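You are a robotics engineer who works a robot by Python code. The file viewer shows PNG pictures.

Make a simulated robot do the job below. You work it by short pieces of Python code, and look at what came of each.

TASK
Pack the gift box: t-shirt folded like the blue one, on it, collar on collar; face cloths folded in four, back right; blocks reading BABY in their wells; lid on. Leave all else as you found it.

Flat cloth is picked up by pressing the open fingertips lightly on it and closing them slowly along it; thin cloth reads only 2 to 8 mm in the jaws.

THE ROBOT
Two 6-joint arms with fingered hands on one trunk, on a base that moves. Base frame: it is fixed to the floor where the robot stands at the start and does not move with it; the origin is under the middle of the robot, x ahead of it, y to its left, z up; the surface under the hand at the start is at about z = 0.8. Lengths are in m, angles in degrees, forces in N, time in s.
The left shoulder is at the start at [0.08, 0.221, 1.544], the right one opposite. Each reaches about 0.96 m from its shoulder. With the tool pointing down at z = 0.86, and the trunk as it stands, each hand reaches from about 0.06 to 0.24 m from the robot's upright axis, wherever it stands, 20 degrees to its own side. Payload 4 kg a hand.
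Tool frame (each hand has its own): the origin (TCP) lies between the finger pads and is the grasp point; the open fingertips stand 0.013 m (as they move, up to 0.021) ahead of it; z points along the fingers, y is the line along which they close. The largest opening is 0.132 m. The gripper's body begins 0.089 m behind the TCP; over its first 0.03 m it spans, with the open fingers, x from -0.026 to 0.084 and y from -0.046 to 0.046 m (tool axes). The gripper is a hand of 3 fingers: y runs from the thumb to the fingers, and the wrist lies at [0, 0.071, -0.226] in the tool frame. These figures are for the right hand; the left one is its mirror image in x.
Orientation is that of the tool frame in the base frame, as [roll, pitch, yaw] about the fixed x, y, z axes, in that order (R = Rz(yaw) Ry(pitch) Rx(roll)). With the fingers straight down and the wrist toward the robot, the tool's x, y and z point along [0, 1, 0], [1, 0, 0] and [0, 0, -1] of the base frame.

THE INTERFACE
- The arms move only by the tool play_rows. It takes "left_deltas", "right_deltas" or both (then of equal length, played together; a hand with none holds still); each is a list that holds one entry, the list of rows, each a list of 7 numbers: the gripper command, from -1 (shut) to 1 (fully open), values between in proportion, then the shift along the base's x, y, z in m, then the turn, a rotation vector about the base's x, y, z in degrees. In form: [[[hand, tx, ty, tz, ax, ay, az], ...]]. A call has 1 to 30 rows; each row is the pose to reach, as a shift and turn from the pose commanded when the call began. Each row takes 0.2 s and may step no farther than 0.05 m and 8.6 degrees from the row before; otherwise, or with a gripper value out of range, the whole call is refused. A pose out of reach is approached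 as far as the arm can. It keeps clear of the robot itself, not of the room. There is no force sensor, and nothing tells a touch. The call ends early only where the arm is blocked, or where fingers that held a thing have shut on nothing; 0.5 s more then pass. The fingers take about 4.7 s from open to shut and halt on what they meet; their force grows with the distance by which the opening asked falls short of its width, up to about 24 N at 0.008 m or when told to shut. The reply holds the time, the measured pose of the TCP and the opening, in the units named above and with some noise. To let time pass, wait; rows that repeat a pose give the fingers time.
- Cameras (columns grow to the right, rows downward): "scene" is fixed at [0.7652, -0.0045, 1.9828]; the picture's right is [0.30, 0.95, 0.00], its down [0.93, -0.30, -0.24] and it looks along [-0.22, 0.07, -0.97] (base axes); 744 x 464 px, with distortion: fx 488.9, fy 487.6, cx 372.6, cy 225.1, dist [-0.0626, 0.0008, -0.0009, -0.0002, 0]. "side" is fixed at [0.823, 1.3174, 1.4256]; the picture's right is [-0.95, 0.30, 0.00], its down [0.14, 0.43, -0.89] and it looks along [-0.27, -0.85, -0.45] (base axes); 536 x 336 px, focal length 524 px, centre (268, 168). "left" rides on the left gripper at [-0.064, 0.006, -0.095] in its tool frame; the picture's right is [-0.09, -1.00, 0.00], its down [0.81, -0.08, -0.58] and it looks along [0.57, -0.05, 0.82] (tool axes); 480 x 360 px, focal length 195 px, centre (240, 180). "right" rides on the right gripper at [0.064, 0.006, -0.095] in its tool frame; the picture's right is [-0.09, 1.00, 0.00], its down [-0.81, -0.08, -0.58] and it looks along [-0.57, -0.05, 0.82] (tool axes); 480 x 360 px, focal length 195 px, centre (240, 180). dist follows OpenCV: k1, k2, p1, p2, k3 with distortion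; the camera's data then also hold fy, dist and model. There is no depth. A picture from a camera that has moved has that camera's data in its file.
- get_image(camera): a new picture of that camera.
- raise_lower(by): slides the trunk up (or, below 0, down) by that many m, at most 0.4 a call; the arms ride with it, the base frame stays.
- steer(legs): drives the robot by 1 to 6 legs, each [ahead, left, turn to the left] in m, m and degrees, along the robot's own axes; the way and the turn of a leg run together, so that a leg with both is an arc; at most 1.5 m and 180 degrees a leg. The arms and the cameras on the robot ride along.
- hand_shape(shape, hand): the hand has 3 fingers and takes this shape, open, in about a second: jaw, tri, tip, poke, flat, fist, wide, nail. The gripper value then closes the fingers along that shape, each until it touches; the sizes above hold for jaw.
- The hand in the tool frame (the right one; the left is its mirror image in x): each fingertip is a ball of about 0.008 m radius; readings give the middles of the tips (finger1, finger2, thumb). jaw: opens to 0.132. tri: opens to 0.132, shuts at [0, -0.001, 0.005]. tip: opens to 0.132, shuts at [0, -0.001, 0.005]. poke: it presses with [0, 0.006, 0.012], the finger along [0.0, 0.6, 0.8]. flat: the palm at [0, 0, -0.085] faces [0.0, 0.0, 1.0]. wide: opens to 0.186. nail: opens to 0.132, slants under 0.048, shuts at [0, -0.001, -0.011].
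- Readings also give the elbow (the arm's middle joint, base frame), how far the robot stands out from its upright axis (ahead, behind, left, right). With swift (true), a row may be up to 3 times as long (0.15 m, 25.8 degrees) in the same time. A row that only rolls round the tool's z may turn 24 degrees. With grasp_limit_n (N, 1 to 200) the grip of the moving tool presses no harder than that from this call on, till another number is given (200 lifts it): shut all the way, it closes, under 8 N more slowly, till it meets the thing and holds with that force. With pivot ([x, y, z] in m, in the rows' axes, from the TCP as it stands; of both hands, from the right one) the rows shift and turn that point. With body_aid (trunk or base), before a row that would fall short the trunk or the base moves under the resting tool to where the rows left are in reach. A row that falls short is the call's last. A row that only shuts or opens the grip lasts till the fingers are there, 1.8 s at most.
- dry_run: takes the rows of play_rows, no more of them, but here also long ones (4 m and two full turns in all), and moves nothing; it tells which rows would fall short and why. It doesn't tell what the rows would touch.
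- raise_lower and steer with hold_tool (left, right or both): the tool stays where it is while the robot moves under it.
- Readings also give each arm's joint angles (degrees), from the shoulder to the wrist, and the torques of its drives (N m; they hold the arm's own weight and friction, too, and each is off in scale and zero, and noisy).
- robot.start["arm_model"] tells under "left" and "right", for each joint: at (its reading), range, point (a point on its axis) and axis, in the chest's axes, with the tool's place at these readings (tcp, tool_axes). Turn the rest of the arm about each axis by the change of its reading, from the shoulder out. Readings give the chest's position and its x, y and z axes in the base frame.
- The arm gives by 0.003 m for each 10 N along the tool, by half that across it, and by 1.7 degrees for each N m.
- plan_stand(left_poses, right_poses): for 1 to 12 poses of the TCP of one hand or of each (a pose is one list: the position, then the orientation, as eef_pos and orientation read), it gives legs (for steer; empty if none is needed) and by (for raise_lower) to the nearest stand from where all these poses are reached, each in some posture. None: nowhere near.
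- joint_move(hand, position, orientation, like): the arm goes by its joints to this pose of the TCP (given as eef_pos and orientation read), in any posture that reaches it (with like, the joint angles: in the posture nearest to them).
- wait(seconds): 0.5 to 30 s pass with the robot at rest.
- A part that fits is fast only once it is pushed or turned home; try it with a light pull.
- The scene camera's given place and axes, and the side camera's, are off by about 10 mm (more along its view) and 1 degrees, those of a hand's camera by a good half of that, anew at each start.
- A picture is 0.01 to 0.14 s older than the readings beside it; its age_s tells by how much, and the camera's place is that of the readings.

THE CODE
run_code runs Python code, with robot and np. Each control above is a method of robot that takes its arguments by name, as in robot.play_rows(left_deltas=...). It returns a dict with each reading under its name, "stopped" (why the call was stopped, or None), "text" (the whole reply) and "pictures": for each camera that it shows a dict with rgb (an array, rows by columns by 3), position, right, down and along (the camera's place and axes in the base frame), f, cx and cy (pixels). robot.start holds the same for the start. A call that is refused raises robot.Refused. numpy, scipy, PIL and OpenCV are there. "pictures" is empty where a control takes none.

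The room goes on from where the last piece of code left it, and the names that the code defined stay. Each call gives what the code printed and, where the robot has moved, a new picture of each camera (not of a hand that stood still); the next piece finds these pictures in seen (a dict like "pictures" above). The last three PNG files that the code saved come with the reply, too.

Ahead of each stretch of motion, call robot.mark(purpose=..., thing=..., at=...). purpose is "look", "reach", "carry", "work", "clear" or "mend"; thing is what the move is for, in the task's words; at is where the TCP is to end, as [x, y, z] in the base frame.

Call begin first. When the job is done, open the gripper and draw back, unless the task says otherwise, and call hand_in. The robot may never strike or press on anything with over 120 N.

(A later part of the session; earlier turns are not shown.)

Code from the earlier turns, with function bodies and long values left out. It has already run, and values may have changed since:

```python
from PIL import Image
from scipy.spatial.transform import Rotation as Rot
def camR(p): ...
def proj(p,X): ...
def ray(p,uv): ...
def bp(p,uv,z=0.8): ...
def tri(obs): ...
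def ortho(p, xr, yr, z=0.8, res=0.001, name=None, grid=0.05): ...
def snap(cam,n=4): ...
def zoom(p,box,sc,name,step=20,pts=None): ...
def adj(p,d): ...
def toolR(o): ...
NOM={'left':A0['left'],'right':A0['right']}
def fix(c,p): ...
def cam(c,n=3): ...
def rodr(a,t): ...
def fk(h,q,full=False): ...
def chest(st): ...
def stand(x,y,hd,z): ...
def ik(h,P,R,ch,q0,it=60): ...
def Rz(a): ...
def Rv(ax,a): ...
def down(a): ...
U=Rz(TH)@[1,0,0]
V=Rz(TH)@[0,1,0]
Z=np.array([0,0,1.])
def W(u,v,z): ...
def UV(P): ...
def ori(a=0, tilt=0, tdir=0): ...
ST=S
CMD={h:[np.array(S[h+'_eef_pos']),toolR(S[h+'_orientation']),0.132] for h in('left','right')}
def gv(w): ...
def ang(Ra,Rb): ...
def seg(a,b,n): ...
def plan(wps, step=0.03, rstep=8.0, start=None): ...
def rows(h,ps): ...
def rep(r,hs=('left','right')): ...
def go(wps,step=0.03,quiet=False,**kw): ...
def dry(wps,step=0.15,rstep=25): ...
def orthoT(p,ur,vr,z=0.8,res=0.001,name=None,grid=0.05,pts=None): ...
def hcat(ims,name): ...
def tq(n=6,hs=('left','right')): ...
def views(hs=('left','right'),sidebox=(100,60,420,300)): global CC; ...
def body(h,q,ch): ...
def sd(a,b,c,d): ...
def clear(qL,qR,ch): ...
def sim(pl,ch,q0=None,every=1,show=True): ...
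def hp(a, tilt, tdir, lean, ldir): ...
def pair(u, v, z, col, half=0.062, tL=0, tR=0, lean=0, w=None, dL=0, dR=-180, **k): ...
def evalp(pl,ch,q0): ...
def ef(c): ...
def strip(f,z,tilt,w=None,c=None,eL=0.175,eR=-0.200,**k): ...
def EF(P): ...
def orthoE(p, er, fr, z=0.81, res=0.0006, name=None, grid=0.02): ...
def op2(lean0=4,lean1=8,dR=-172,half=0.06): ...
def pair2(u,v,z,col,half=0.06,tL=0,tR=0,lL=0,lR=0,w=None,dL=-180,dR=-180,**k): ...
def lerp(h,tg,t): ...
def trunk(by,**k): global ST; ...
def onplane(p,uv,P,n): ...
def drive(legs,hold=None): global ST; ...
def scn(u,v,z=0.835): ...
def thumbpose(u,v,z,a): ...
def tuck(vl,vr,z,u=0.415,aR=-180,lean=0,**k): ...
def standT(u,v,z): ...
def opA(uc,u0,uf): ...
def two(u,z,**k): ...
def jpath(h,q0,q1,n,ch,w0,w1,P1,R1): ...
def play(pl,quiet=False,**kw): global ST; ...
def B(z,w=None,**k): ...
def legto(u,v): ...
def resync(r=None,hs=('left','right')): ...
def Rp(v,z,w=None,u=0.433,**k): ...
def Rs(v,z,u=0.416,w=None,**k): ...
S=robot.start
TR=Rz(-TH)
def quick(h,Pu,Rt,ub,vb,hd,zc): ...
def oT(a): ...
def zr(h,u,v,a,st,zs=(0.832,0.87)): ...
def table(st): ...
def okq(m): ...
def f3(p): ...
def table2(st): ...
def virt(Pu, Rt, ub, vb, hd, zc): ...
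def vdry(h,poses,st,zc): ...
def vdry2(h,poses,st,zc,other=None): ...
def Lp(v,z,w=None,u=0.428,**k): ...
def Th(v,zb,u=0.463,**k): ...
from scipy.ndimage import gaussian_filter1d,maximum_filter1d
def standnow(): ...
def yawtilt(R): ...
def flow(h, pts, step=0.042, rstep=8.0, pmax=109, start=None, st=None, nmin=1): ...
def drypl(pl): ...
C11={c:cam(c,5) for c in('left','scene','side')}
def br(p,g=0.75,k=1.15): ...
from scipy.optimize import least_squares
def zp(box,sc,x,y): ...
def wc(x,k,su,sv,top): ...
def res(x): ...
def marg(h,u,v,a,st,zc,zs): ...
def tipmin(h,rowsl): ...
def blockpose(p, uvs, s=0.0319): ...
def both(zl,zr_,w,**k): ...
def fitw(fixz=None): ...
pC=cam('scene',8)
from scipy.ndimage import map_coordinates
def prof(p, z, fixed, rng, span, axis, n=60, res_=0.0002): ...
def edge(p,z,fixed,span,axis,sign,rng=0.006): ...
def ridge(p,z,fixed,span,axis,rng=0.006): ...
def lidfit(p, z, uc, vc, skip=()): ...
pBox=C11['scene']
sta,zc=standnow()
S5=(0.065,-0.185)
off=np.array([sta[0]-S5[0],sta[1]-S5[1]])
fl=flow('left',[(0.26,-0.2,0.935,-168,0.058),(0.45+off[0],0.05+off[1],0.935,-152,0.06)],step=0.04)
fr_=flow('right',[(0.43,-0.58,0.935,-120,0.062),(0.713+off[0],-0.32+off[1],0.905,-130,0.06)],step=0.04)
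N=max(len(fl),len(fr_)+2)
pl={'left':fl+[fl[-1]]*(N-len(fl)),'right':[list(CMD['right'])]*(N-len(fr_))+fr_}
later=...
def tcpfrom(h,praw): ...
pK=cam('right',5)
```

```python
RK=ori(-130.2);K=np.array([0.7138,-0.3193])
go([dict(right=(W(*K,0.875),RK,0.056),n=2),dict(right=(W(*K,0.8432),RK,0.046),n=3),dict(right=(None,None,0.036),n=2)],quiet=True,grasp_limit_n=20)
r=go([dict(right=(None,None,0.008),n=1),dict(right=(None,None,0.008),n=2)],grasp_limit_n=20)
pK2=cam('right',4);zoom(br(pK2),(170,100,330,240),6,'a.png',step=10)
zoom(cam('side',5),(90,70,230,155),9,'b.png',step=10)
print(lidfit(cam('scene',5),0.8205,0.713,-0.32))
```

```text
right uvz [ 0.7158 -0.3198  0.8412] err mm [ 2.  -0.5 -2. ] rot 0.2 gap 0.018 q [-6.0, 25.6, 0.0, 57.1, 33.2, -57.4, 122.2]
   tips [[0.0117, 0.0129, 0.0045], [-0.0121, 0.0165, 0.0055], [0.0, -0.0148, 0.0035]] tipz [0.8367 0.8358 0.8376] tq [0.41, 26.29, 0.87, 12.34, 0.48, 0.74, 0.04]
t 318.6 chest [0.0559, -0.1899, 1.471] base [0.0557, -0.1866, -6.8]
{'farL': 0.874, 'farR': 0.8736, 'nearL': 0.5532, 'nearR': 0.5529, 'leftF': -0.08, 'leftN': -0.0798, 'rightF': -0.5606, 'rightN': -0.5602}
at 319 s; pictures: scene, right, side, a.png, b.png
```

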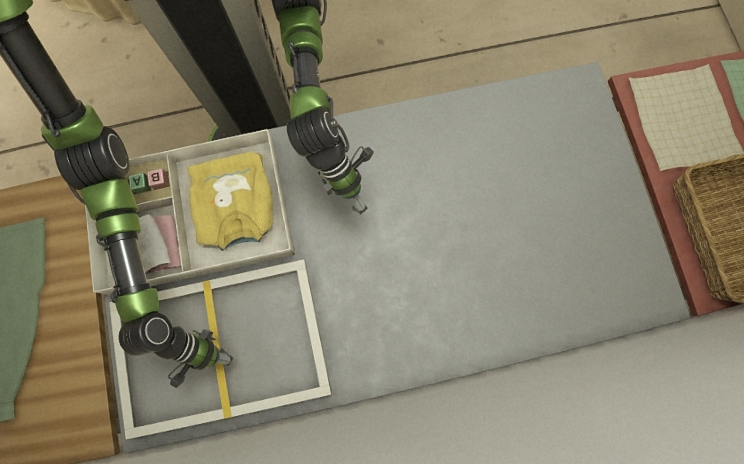

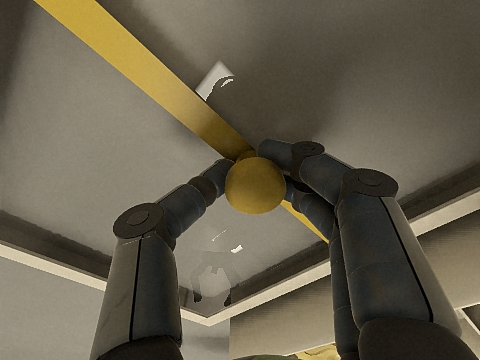

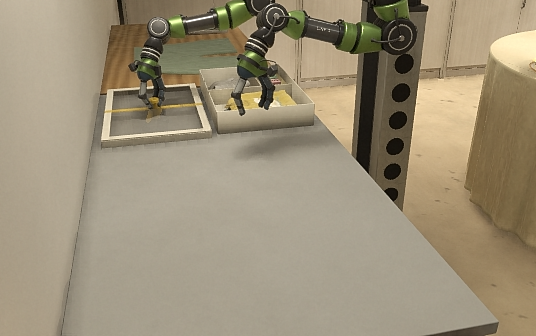

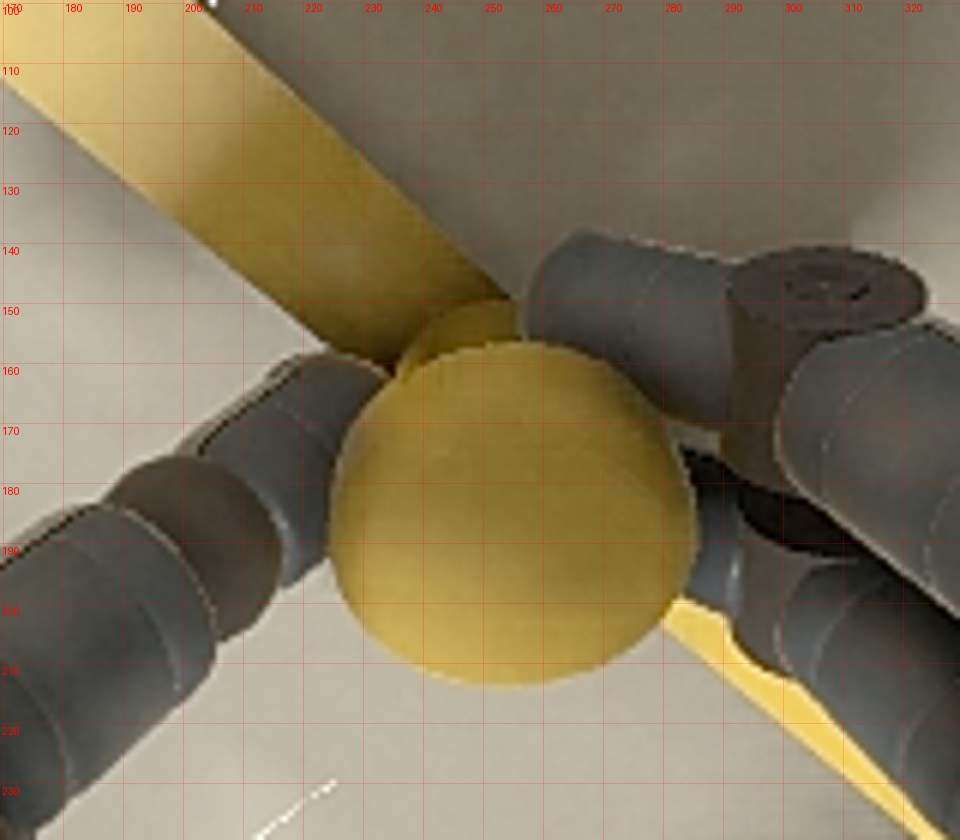

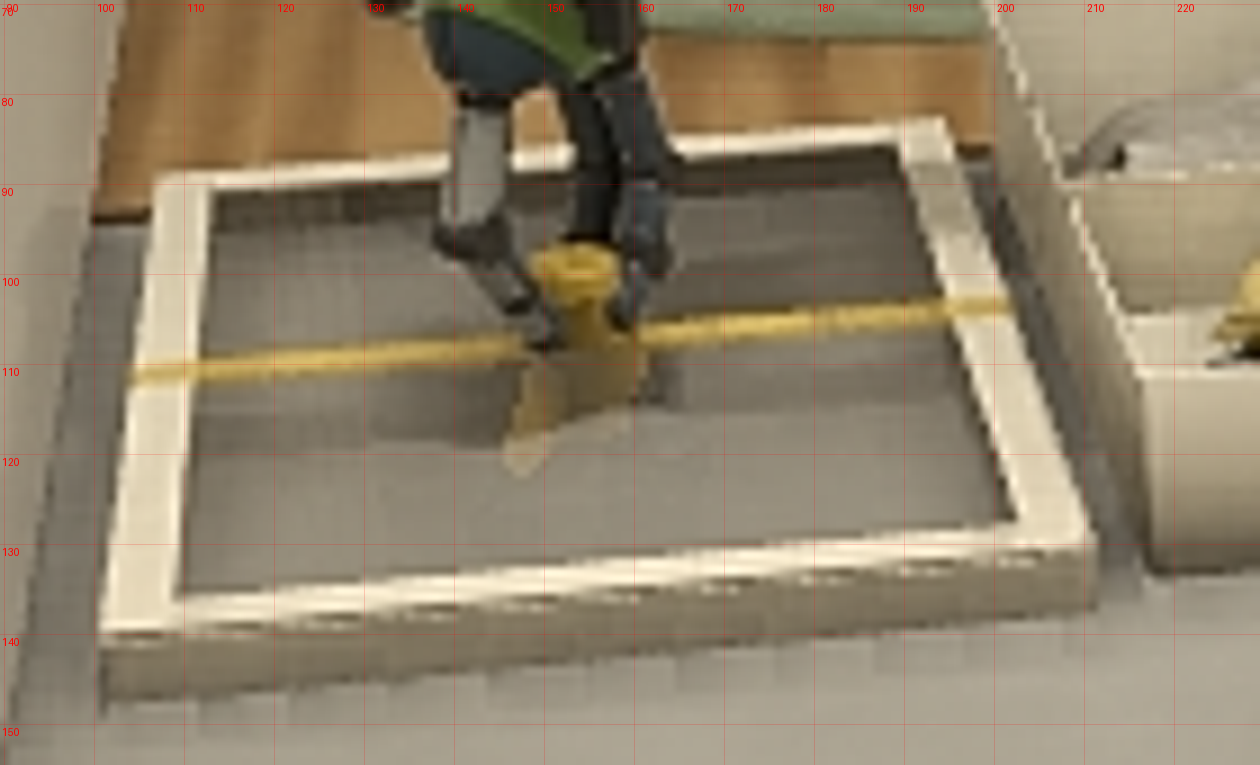

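```python
robot.mark(purpose='carry',thing='lid',at=[float(x) for x in W(0.379,-0.333,0.895)])
P0=UV(CMD['right'][0])
r=go([dict(right=(W(P0[0],P0[1],P0[2]+0.012),None,None),n=2),dict(right=(W(P0[0],P0[1],P0[2]+0.05),None,None),n=2),dict(right=(W(P0[0]-0.004,P0[1],P0[2]+0.092),None,None),n=3)])
pS2=cam('side',5);pC2=cam('scene',5);pK3=cam('right',4)
zoom(pS2,(80,40,240,150),8,'a.png',step=10)
hcat([Image.fromarray(br(p)['rgb']).resize((800,600),Image.BICUBIC) for p in(pK2,pK3)],'b.png')
```

```text
right uvz [ 0.7119 -0.3196  0.9338] err mm [ 2.1 -0.3 -1.4] rot 0.1 gap 0.018 q [-6.0, 23.1, 0.0, 76.4, 29.2, -71.7, 131.7]
   tips [[0.0117, 0.0129, 0.0045], [-0.0129, 0.0152, 0.0055], [-0.0003, -0.0138, 0.002]] tipz [0.9293 0.9283 0.9318] tq [-0.1, 24.84, 0.58, 13.29, 0.35, 0.73, 0.13]
t 321.1 chest [0.0559, -0.19, 1.471] base [0.0557, -0.1866, -6.8]
at 321 s; pictures: scene, right, side, a.png, b.png
```

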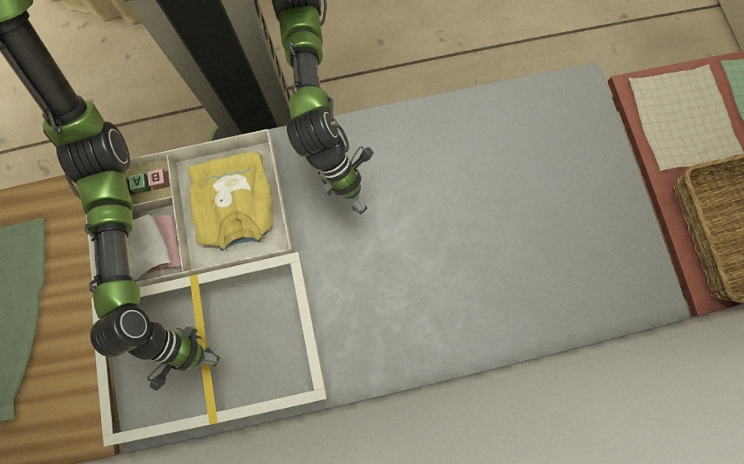

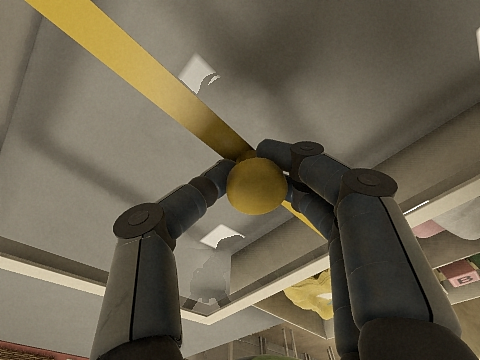

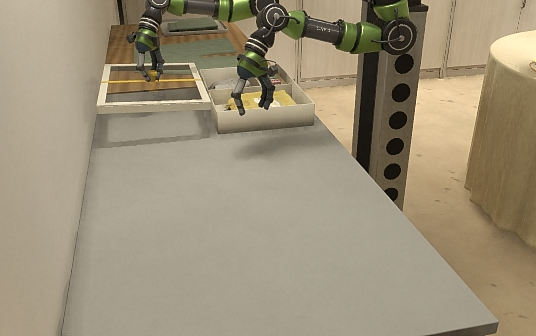

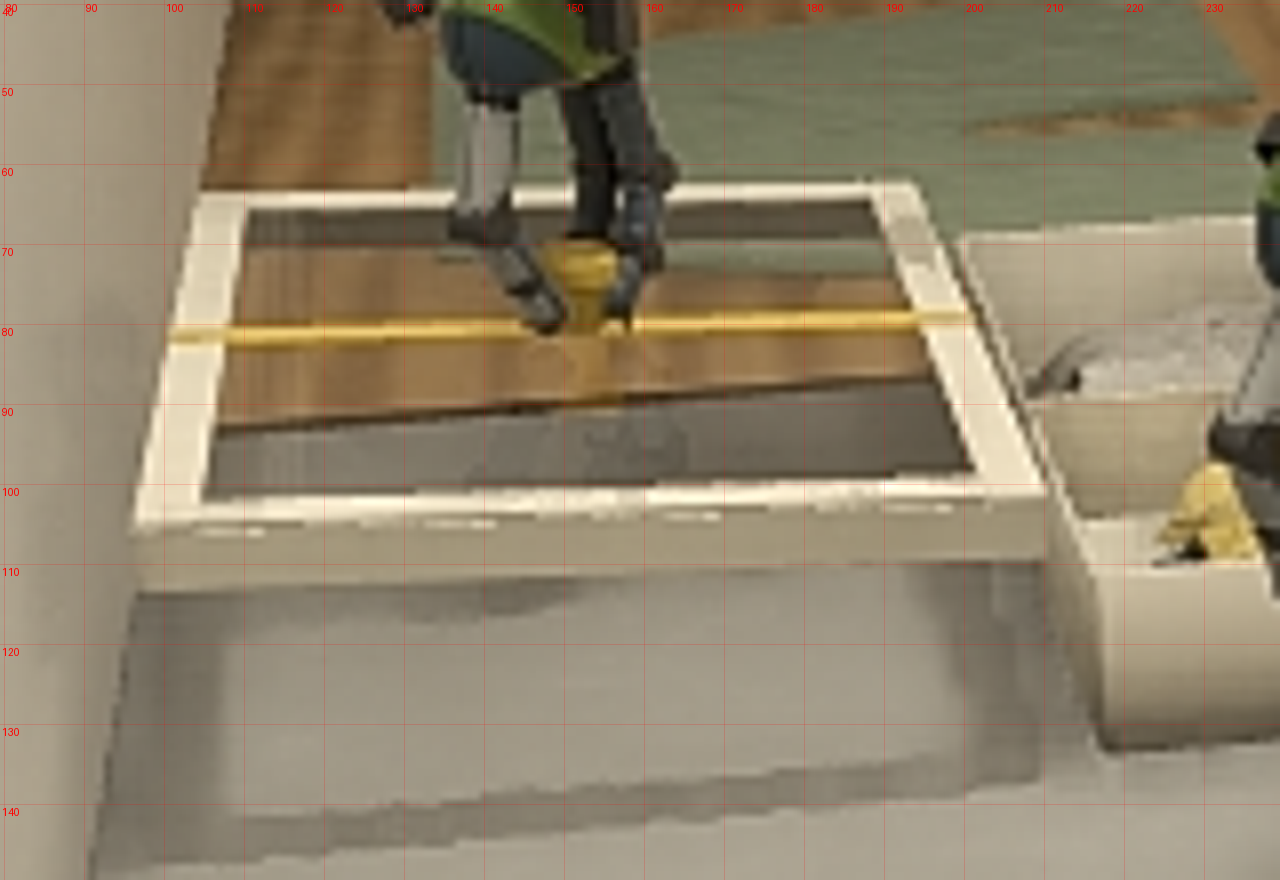

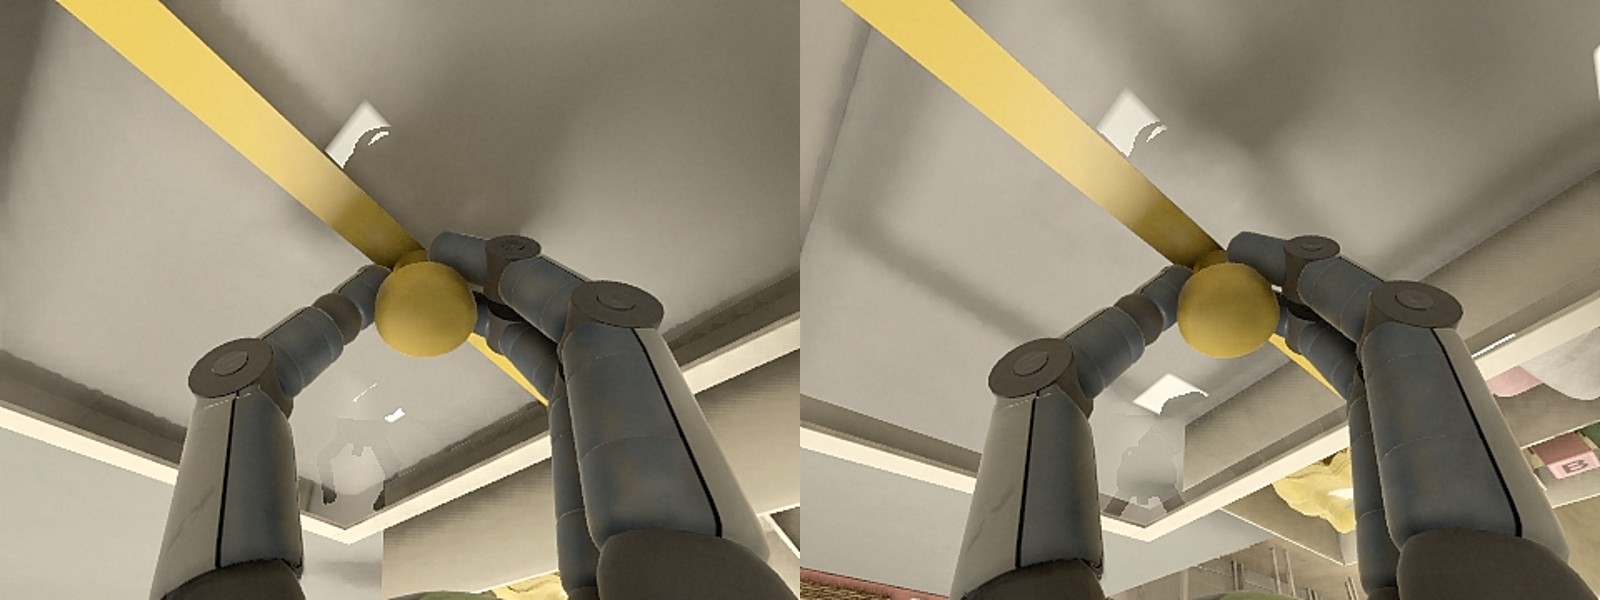

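```python
HU,HV,FW=0.1603,0.2402,0.022
def lidpts(x,Q):
    R=Rot.from_rotvec(x[3:6],degrees=True).as_matrix();q=x[:3]+Q@R.T;return q[:,0:1]*U+q[:,1:2]*V+q[:,2:3]*Z
def lidedges():
    E=[]
    for inner in(0,1):
        hu,hv=HU-FW*inner,HV-FW*inner
        for s in(1,-1):
            for t in np.r_[np.linspace(-0.2,-0.03,12),np.linspace(0.03,0.2,12)]: E.append(([s*hu,t,0],[0,1,0],[s*(1-2*inner),0,0]))
            for t in np.linspace(-0.12,0.12,18): E.append(([t,s*hv,0],[1,0,0],[0,s*(1-2*inner),0]))
    return [np.array(a,float) for a in zip(*E)]
EQ,ET,EN=lidedges()
def findedges(p,x,rng=2.5,thr=7):
    g=p['rgb'].astype(float).mean(2);q=proj(p,lidpts(x,EQ));t=proj(p,lidpts(x,EQ+ET*0.002))-q;t/=np.linalg.norm(t,axis=1)[:,None]
    n=np.c_[-t[:,1],t[:,0]];o=proj(p,lidpts(x,EQ+EN*0.002))-q;n*=np.sign((n*o).sum(1))[:,None]
    s=np.arange(-rng-1,rng+1.01,0.125);out=[]
    for i in range(len(q)):
        if not(4<q[i,0]<g.shape[1]-5 and 4<q[i,1]<g.shape[0]-5): continue
        f=np.mean([map_coordinates(g,[q[i,1]+s*n[i,1]+k*t[i,1],q[i,0]+s*n[i,0]+k*t[i,0]],order=1) for k in(-1.5,-.5,.5,1.5)],0)
        d=-np.gradient(gaussian_filter1d(f,4))*8;d[np.abs(s)>rng]=0;j=np.argmax(d)
        if d[j]>thr and abs(s[j])<rng-0.1 and f[max(j-12,0):j].max()>140: out.append((i,q[i]+s[j]*n[i],n[i]))
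    return out
def fitlid(ps,x0,its=(3,2,1.5),bias=None,verbose=True):
    x=np.array(x0,float)
    for rg in its:
        F=[findedges(p,x,rg) for p in ps]
        def rs(y):
            o=[]
            for k,(p,f) in enumerate(zip(ps,F)):
                I=[a[0] for a in f];q=proj(p,lidpts(y,EQ[I]));e=((q-np.array([a[1] for a in f]))*np.array([a[2] for a in f])).sum(1)
                o.append(e-(bias[k][I] if bias else 0))
            return np.concatenate(o)
        g=least_squares(rs,x,x_scale=[.001]*3+[.3]*3,loss='cauchy',f_scale=0.3);x=g.x
    if verbose: print('lid',np.round(x[:3],4),'rot(u,v,z)',np.round(x[3:],2),'n',[len(f) for f in F],'med %.2f'%np.median(np.abs(g.fun)))
    return x
x0=fitlid([pC,C11['side']],[0.7132,-0.3199,0.8215,0,0,0])
# first guess from the corners in the side picture
cs=np.array([zp((80,40),8,a,b) for a,b in [(135,523),(1046,494),(912,182),(201,192)]]);Qc=np.array([[HU,HV,0],[-HU,HV,0],[-HU,-HV,0],[HU,-HV,0]])
g=least_squares(lambda y:np.r_[(proj(pS2,lidpts(y,Qc))-cs).ravel(),(y[:3]-[0.709,-0.32,0.914])*500],[0.709,-0.32,0.914,0,0,0],x_scale=[.001]*3+[.3]*3);print(np.round(g.x,4))
x1=fitlid([pC2,pS2],g.x)
def showlid(p,x,box,sc,name): zoom(p,box,sc,name,step=0,pts=proj(p,lidpts(x,np.r_[Qc,Qc-np.sign(Qc)*FW])))
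showlid(pC2,x1,(70,235,350,455),4,'a.png');showlid(pS2,x1,(80,40,240,150),8,'b.png')
```

```text
lid [ 0.7132 -0.3197  0.821 ] rot(u,v,z) [ 0.29 -0.06 -0.04] n [168, 168] med 0.13
[ 0.7092 -0.3203  0.9142  1.4678 -3.0925 -0.1784]
lid [ 0.7103 -0.3193  0.9137] rot(u,v,z) [ 1.68 -2.82 -0.18] n [147, 160] med 0.13
at 321 s; pictures: a.png, b.png
```

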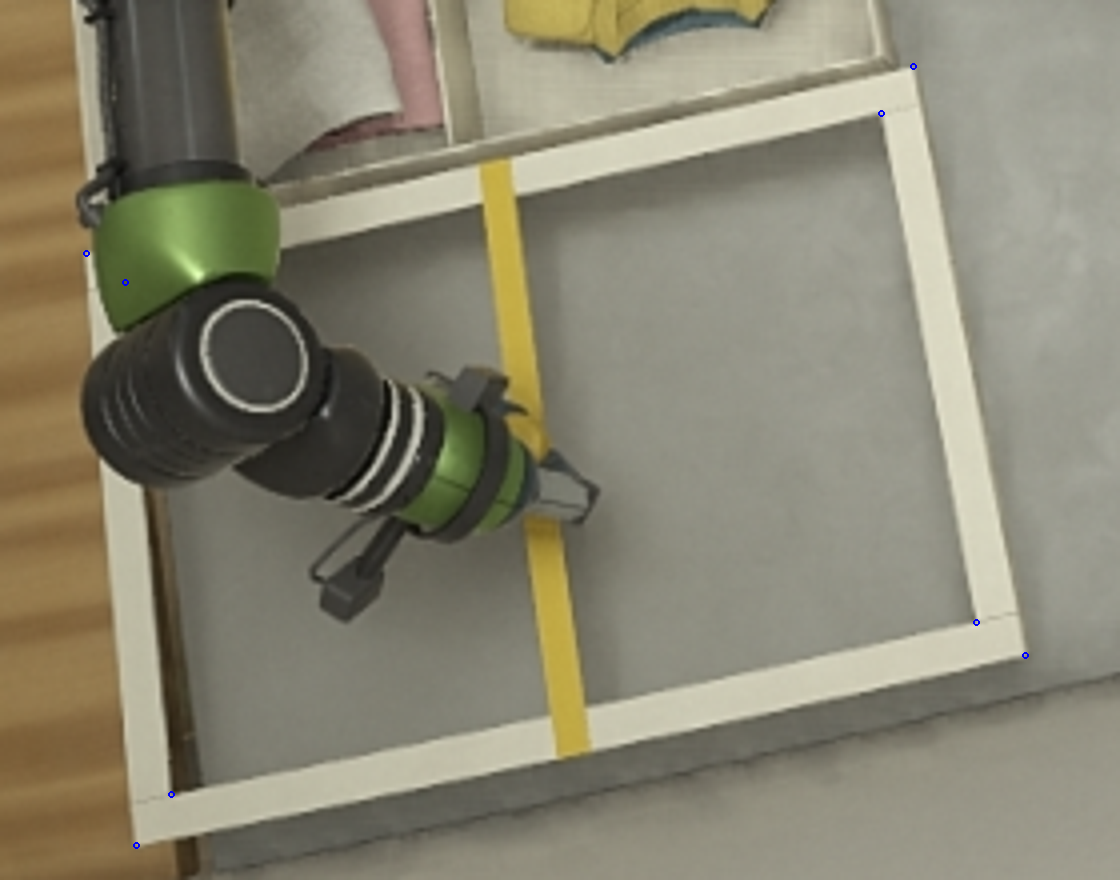

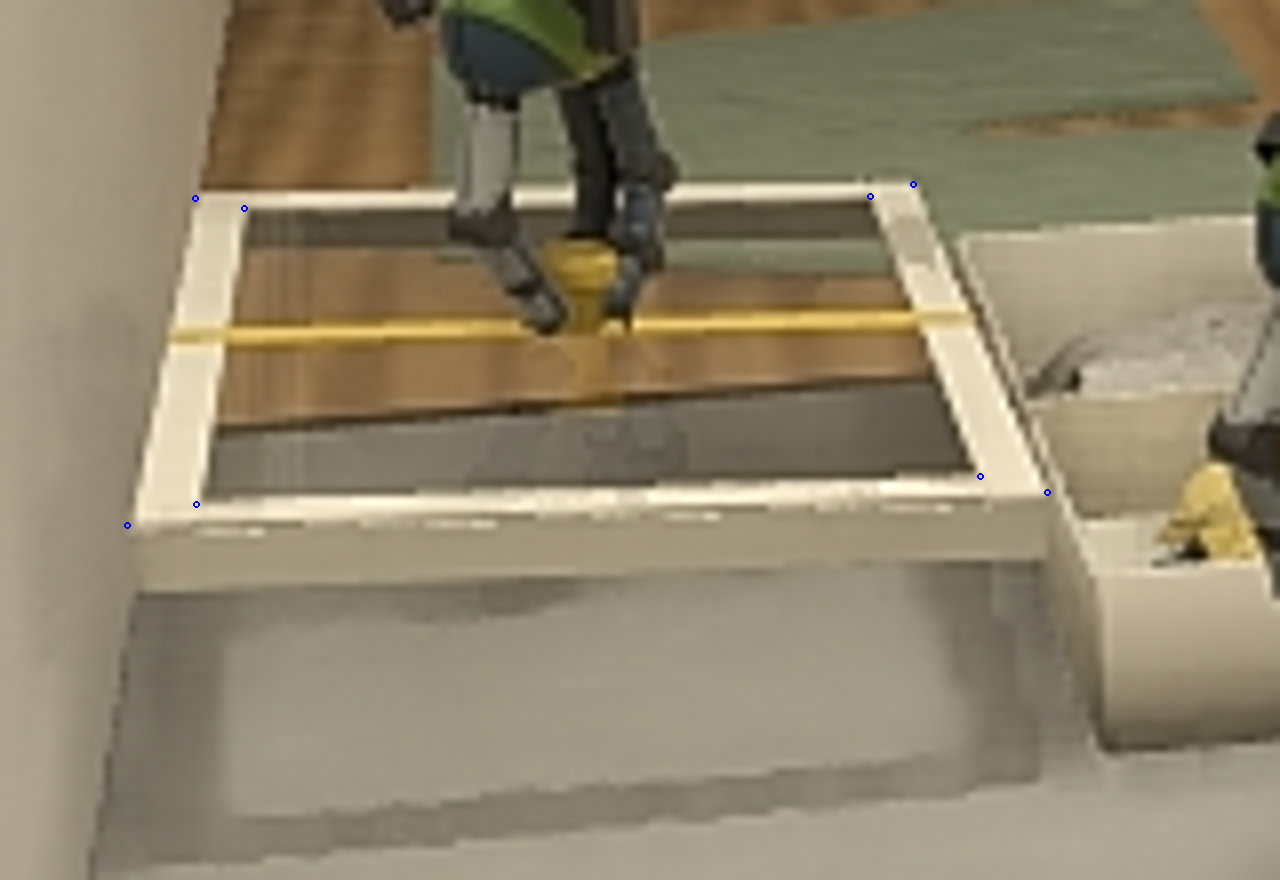

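```python
def rotT(rv): return TR.T@Rot.from_rotvec(rv,degrees=True).as_matrix()@TR
P0=UV(CMD['right'][0]);RL=rotT([-1.39,2.76,0.0])@CMD['right'][1];D=np.array([-0.331,-0.0143,0])
def at(f,dz,**k): q=P0+D*f;return dict(right=(W(q[0],q[1],q[2]+dz),RL,None),**k)
wps=[at(0.03,0.003,n=2),at(0.15,0.004,n=2),at(0.85,0.002,n=7),at(0.97,-0.002,n=2),at(1,-0.009,n=2)]
if drypl(plan(wps,0.04)):
    r=go(wps,step=0.04)
    pS3=cam('side',5);pC3=cam('scene',5);pK4=cam('right',4);pL4=cam('left',4)
    x2=fitlid([pC3,pS3],[0.3783,-0.3338,0.9047,0.29,0,-0.1])
    showlid(pC3,x2,(50,100,330,320),4,'a.png');showlid(pS3,x2,(180,40,340,150),8,'b.png')
    hcat([Image.fromarray(br(p)['rgb']).resize((800,600),Image.BICUBIC) for p in(pL4,pK4)],'c.png')
```

```text
15 ['every row is in reach']
right uvz [ 0.3801 -0.3339  0.9251] err mm [ 1.3 -0.3 -1.1] rot 0.2 gap 0.0171 q [-9.3, -26.7, 0.0, 128.9, 25.9, -75.3, 137.3]
   tips [[0.0125, 0.0134, 0.0031], [-0.0129, 0.0152, 0.0055], [-0.0005, -0.0143, 0.0022]] tipz [0.9224 0.9207 0.9222] tq [0.47, 0.05, 0.4, 12.75, 0.33, 0.62, 0.07]
t 324.8 chest [0.0538, -0.19, 1.471] base [0.0557, -0.1866, -6.8]
lid [ 0.3786 -0.3342  0.9051] rot(u,v,z) [-0.58  0.36 -0.02] n [153, 140] med 0.12
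at 325 s; pictures: scene, right, side, a.png, b.png, c.png
```

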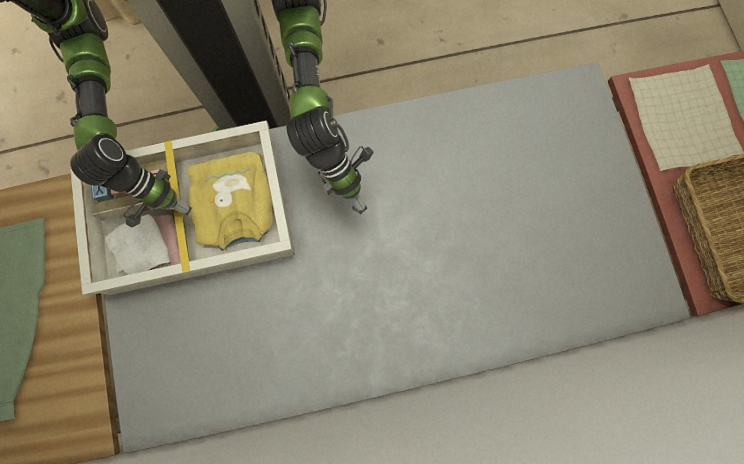

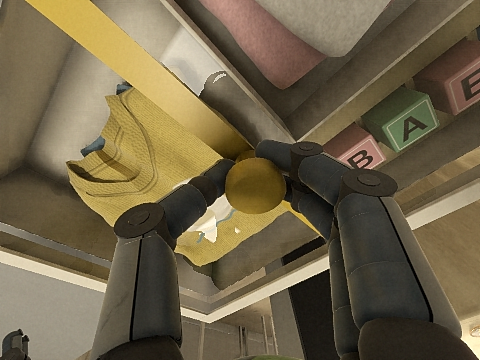

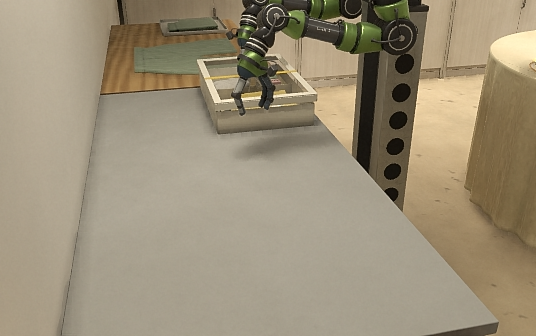

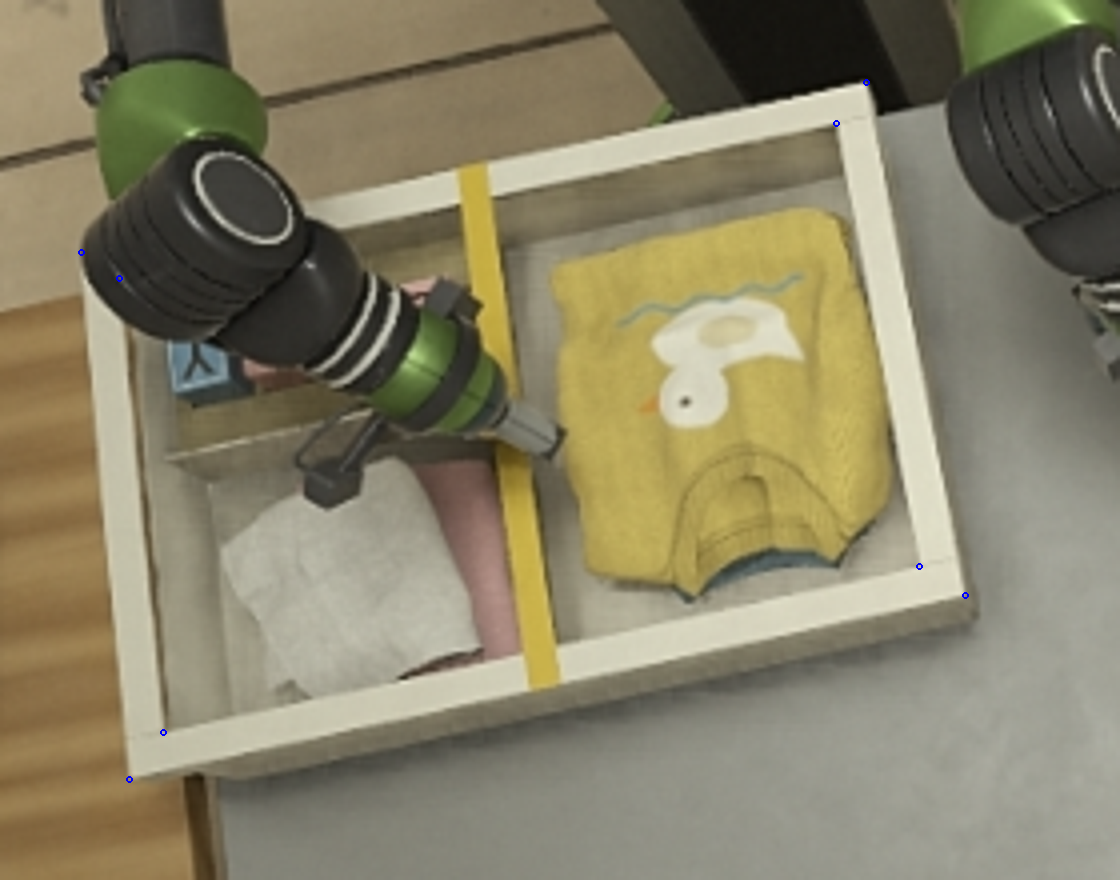

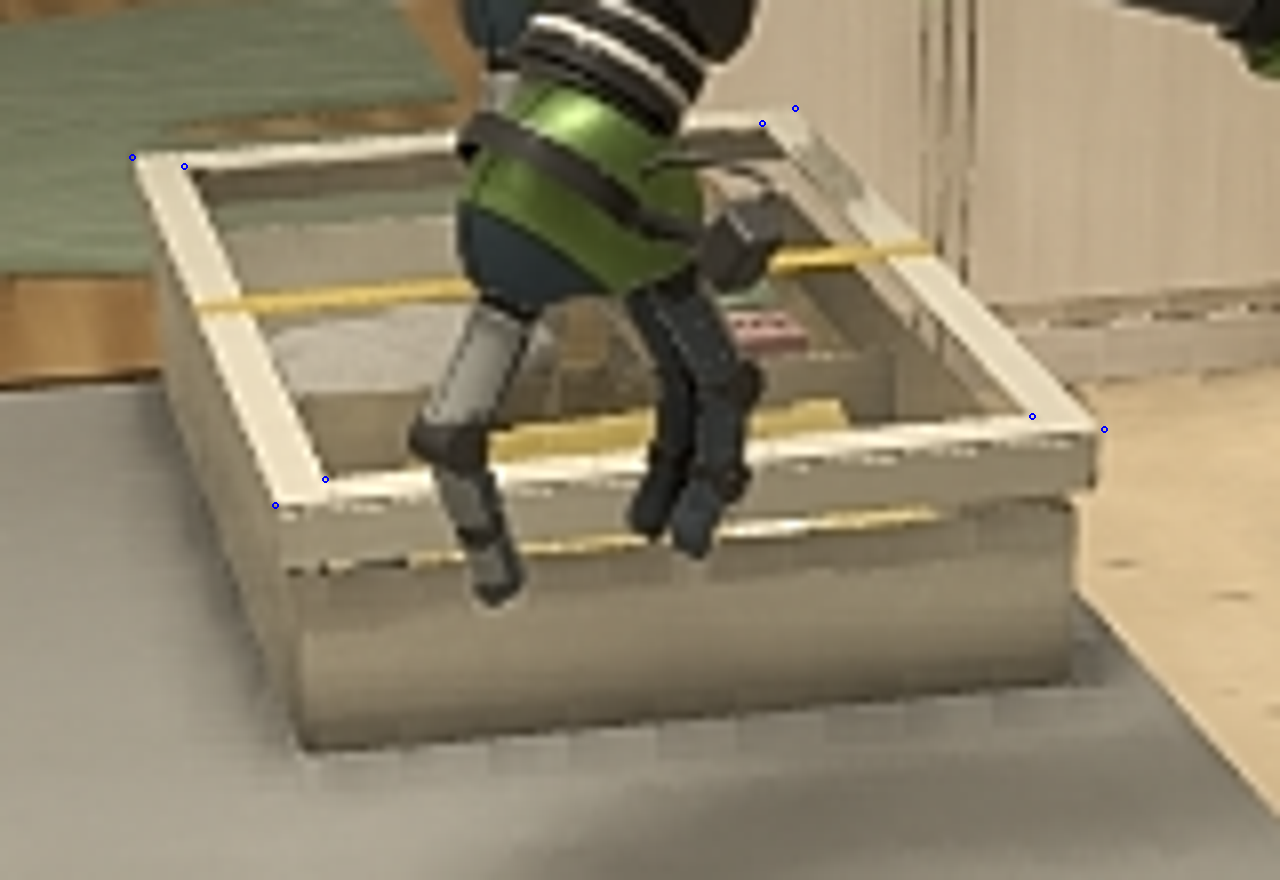

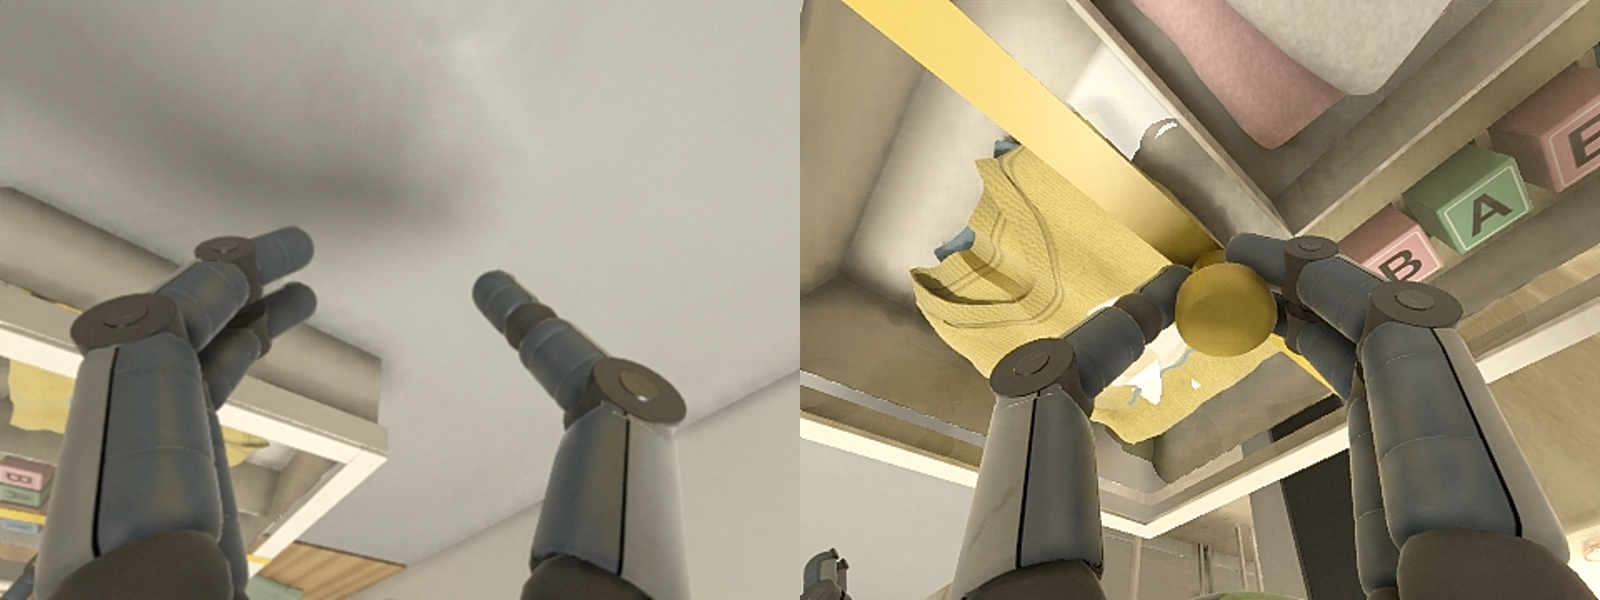

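```python
P0=UV(CMD['right'][0]);RL=rotT([0.75,-0.4,0.0])@CMD['right'][1];q=P0+[-0.0003,0.0001,0]
r=go([dict(right=(W(q[0],q[1],q[2]-0.005),RL,None),n=2),dict(right=(W(q[0],q[1],q[2]-0.018),RL,None),n=3),dict(right=(W(q[0],q[1],q[2]-0.030),RL,None),n=3)])
pS4=cam('side',5);pC4=cam('scene',5);pK5=cam('right',4);pL5=cam('left',4)
x3=fitlid([pC4,pS4],[0.3783,-0.3338,0.8755,0.29,0,-0.1])
showlid(pS4,x3,(180,40,340,150),8,'b.png')
hcat([Image.fromarray(br(p)['rgb']).resize((800,600),Image.BICUBIC) for p in(pL5,pK5)],'c.png')
```

```text
right uvz [ 0.3799 -0.3332  0.8951] err mm [ 1.4  0.3 -1.1] rot 0.1 gap 0.0171 q [-8.8, -27.5, 0.0, 124.2, 27.6, -69.9, 134.0]
   tips [[0.0125, 0.0134, 0.0031], [-0.0129, 0.0152, 0.0055], [-0.0005, -0.0143, 0.0022]] tipz [0.8921 0.8904 0.8924] tq [0.19, 1.01, 0.76, 12.27, 0.4, 0.65, 0.07]
t 327.0 chest [0.0538, -0.19, 1.471] base [0.0557, -0.1866, -6.8]
lid [ 0.3786 -0.3333  0.8752] rot(u,v,z) [ 0.1  -0.34  0.04] n [153, 135] med 0.12
at 327 s; pictures: scene, right, side, b.png, c.png
```

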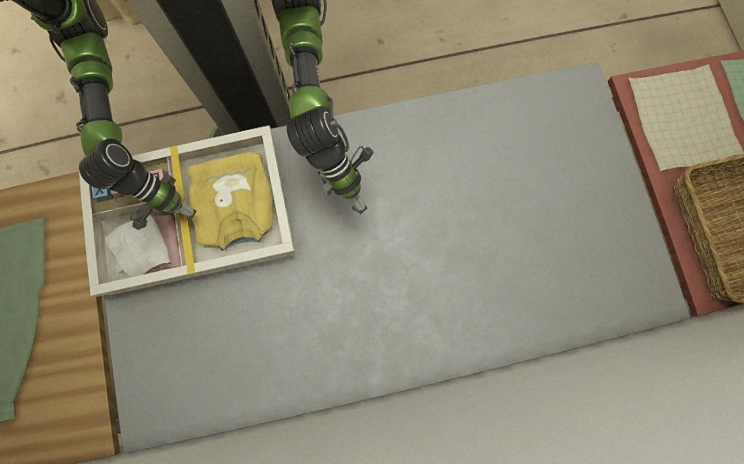

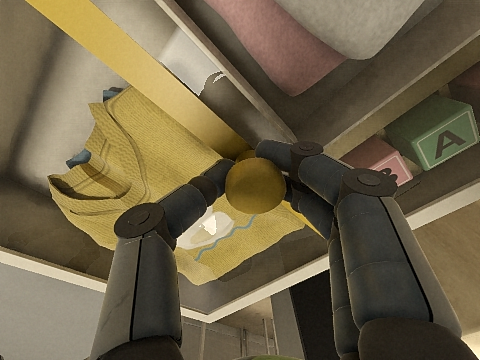

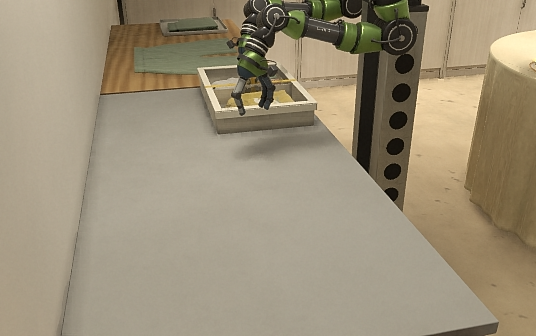

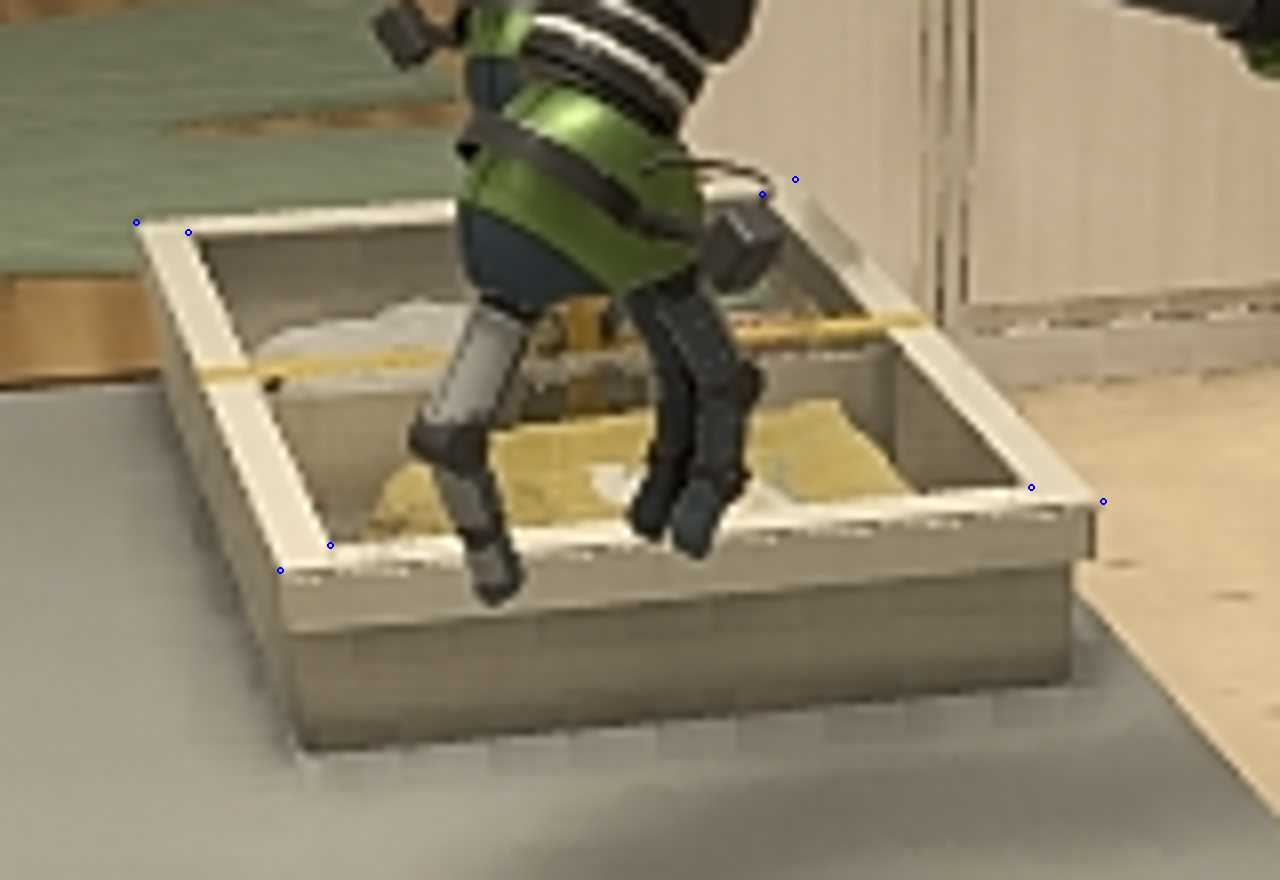

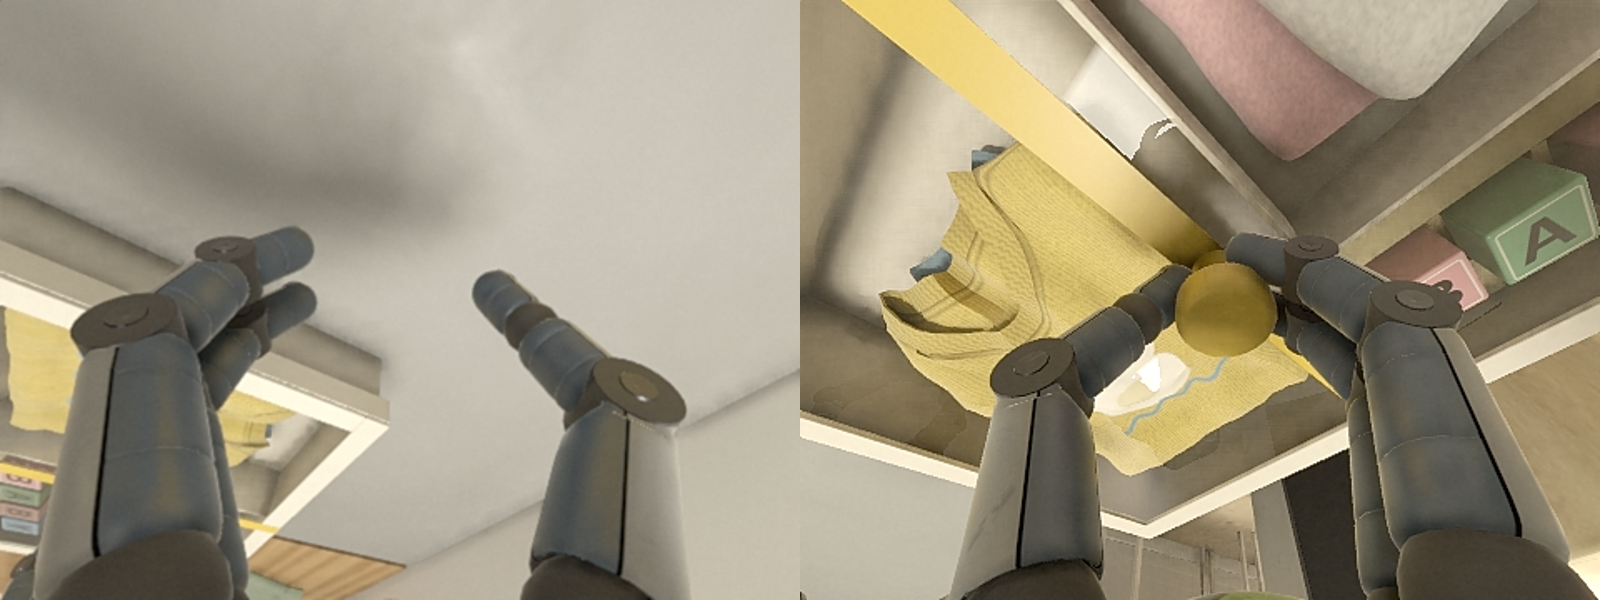

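```python
robot.mark(purpose='work',thing='lid',at=[float(x) for x in CMD['right'][0]-Z*0.006])
P0=CMD['right'][0].copy()
r=go([dict(right=(P0-Z*0.003,None,None),n=2),dict(right=(P0-Z*0.006,None,None),n=2)])
pS5=cam('side',6);pC5=cam('scene',6)
x4=fitlid([pC5,pS5],x3)
zoom(br(cam('left',4)),(150,190,260,290),9,'a.png',step=10)
```

```text
right uvz [ 0.3798 -0.3326  0.8931] err mm [1.3 0.9 2.9] rot 0.4 gap 0.0174 q [-8.8, -27.6, 0.0, 123.8, 27.9, -69.2, 133.6]
   tips [[0.0117, 0.0122, 0.004], [-0.0129, 0.0152, 0.0055], [-0.0005, -0.0143, 0.0022]] tipz [0.8892 0.8883 0.8905] tq [0.55, -4.31, 0.85, 8.31, 0.01, 0.16, 0.04]
t 328.3 chest [0.0532, -0.1896, 1.4711] base [0.0557, -0.1866, -6.8]
lid [ 0.3785 -0.3326  0.8734] rot(u,v,z) [ 0.22 -0.3  -0.05] n [153, 136] med 0.12
at 328 s; pictures: scene, side, a.png
```

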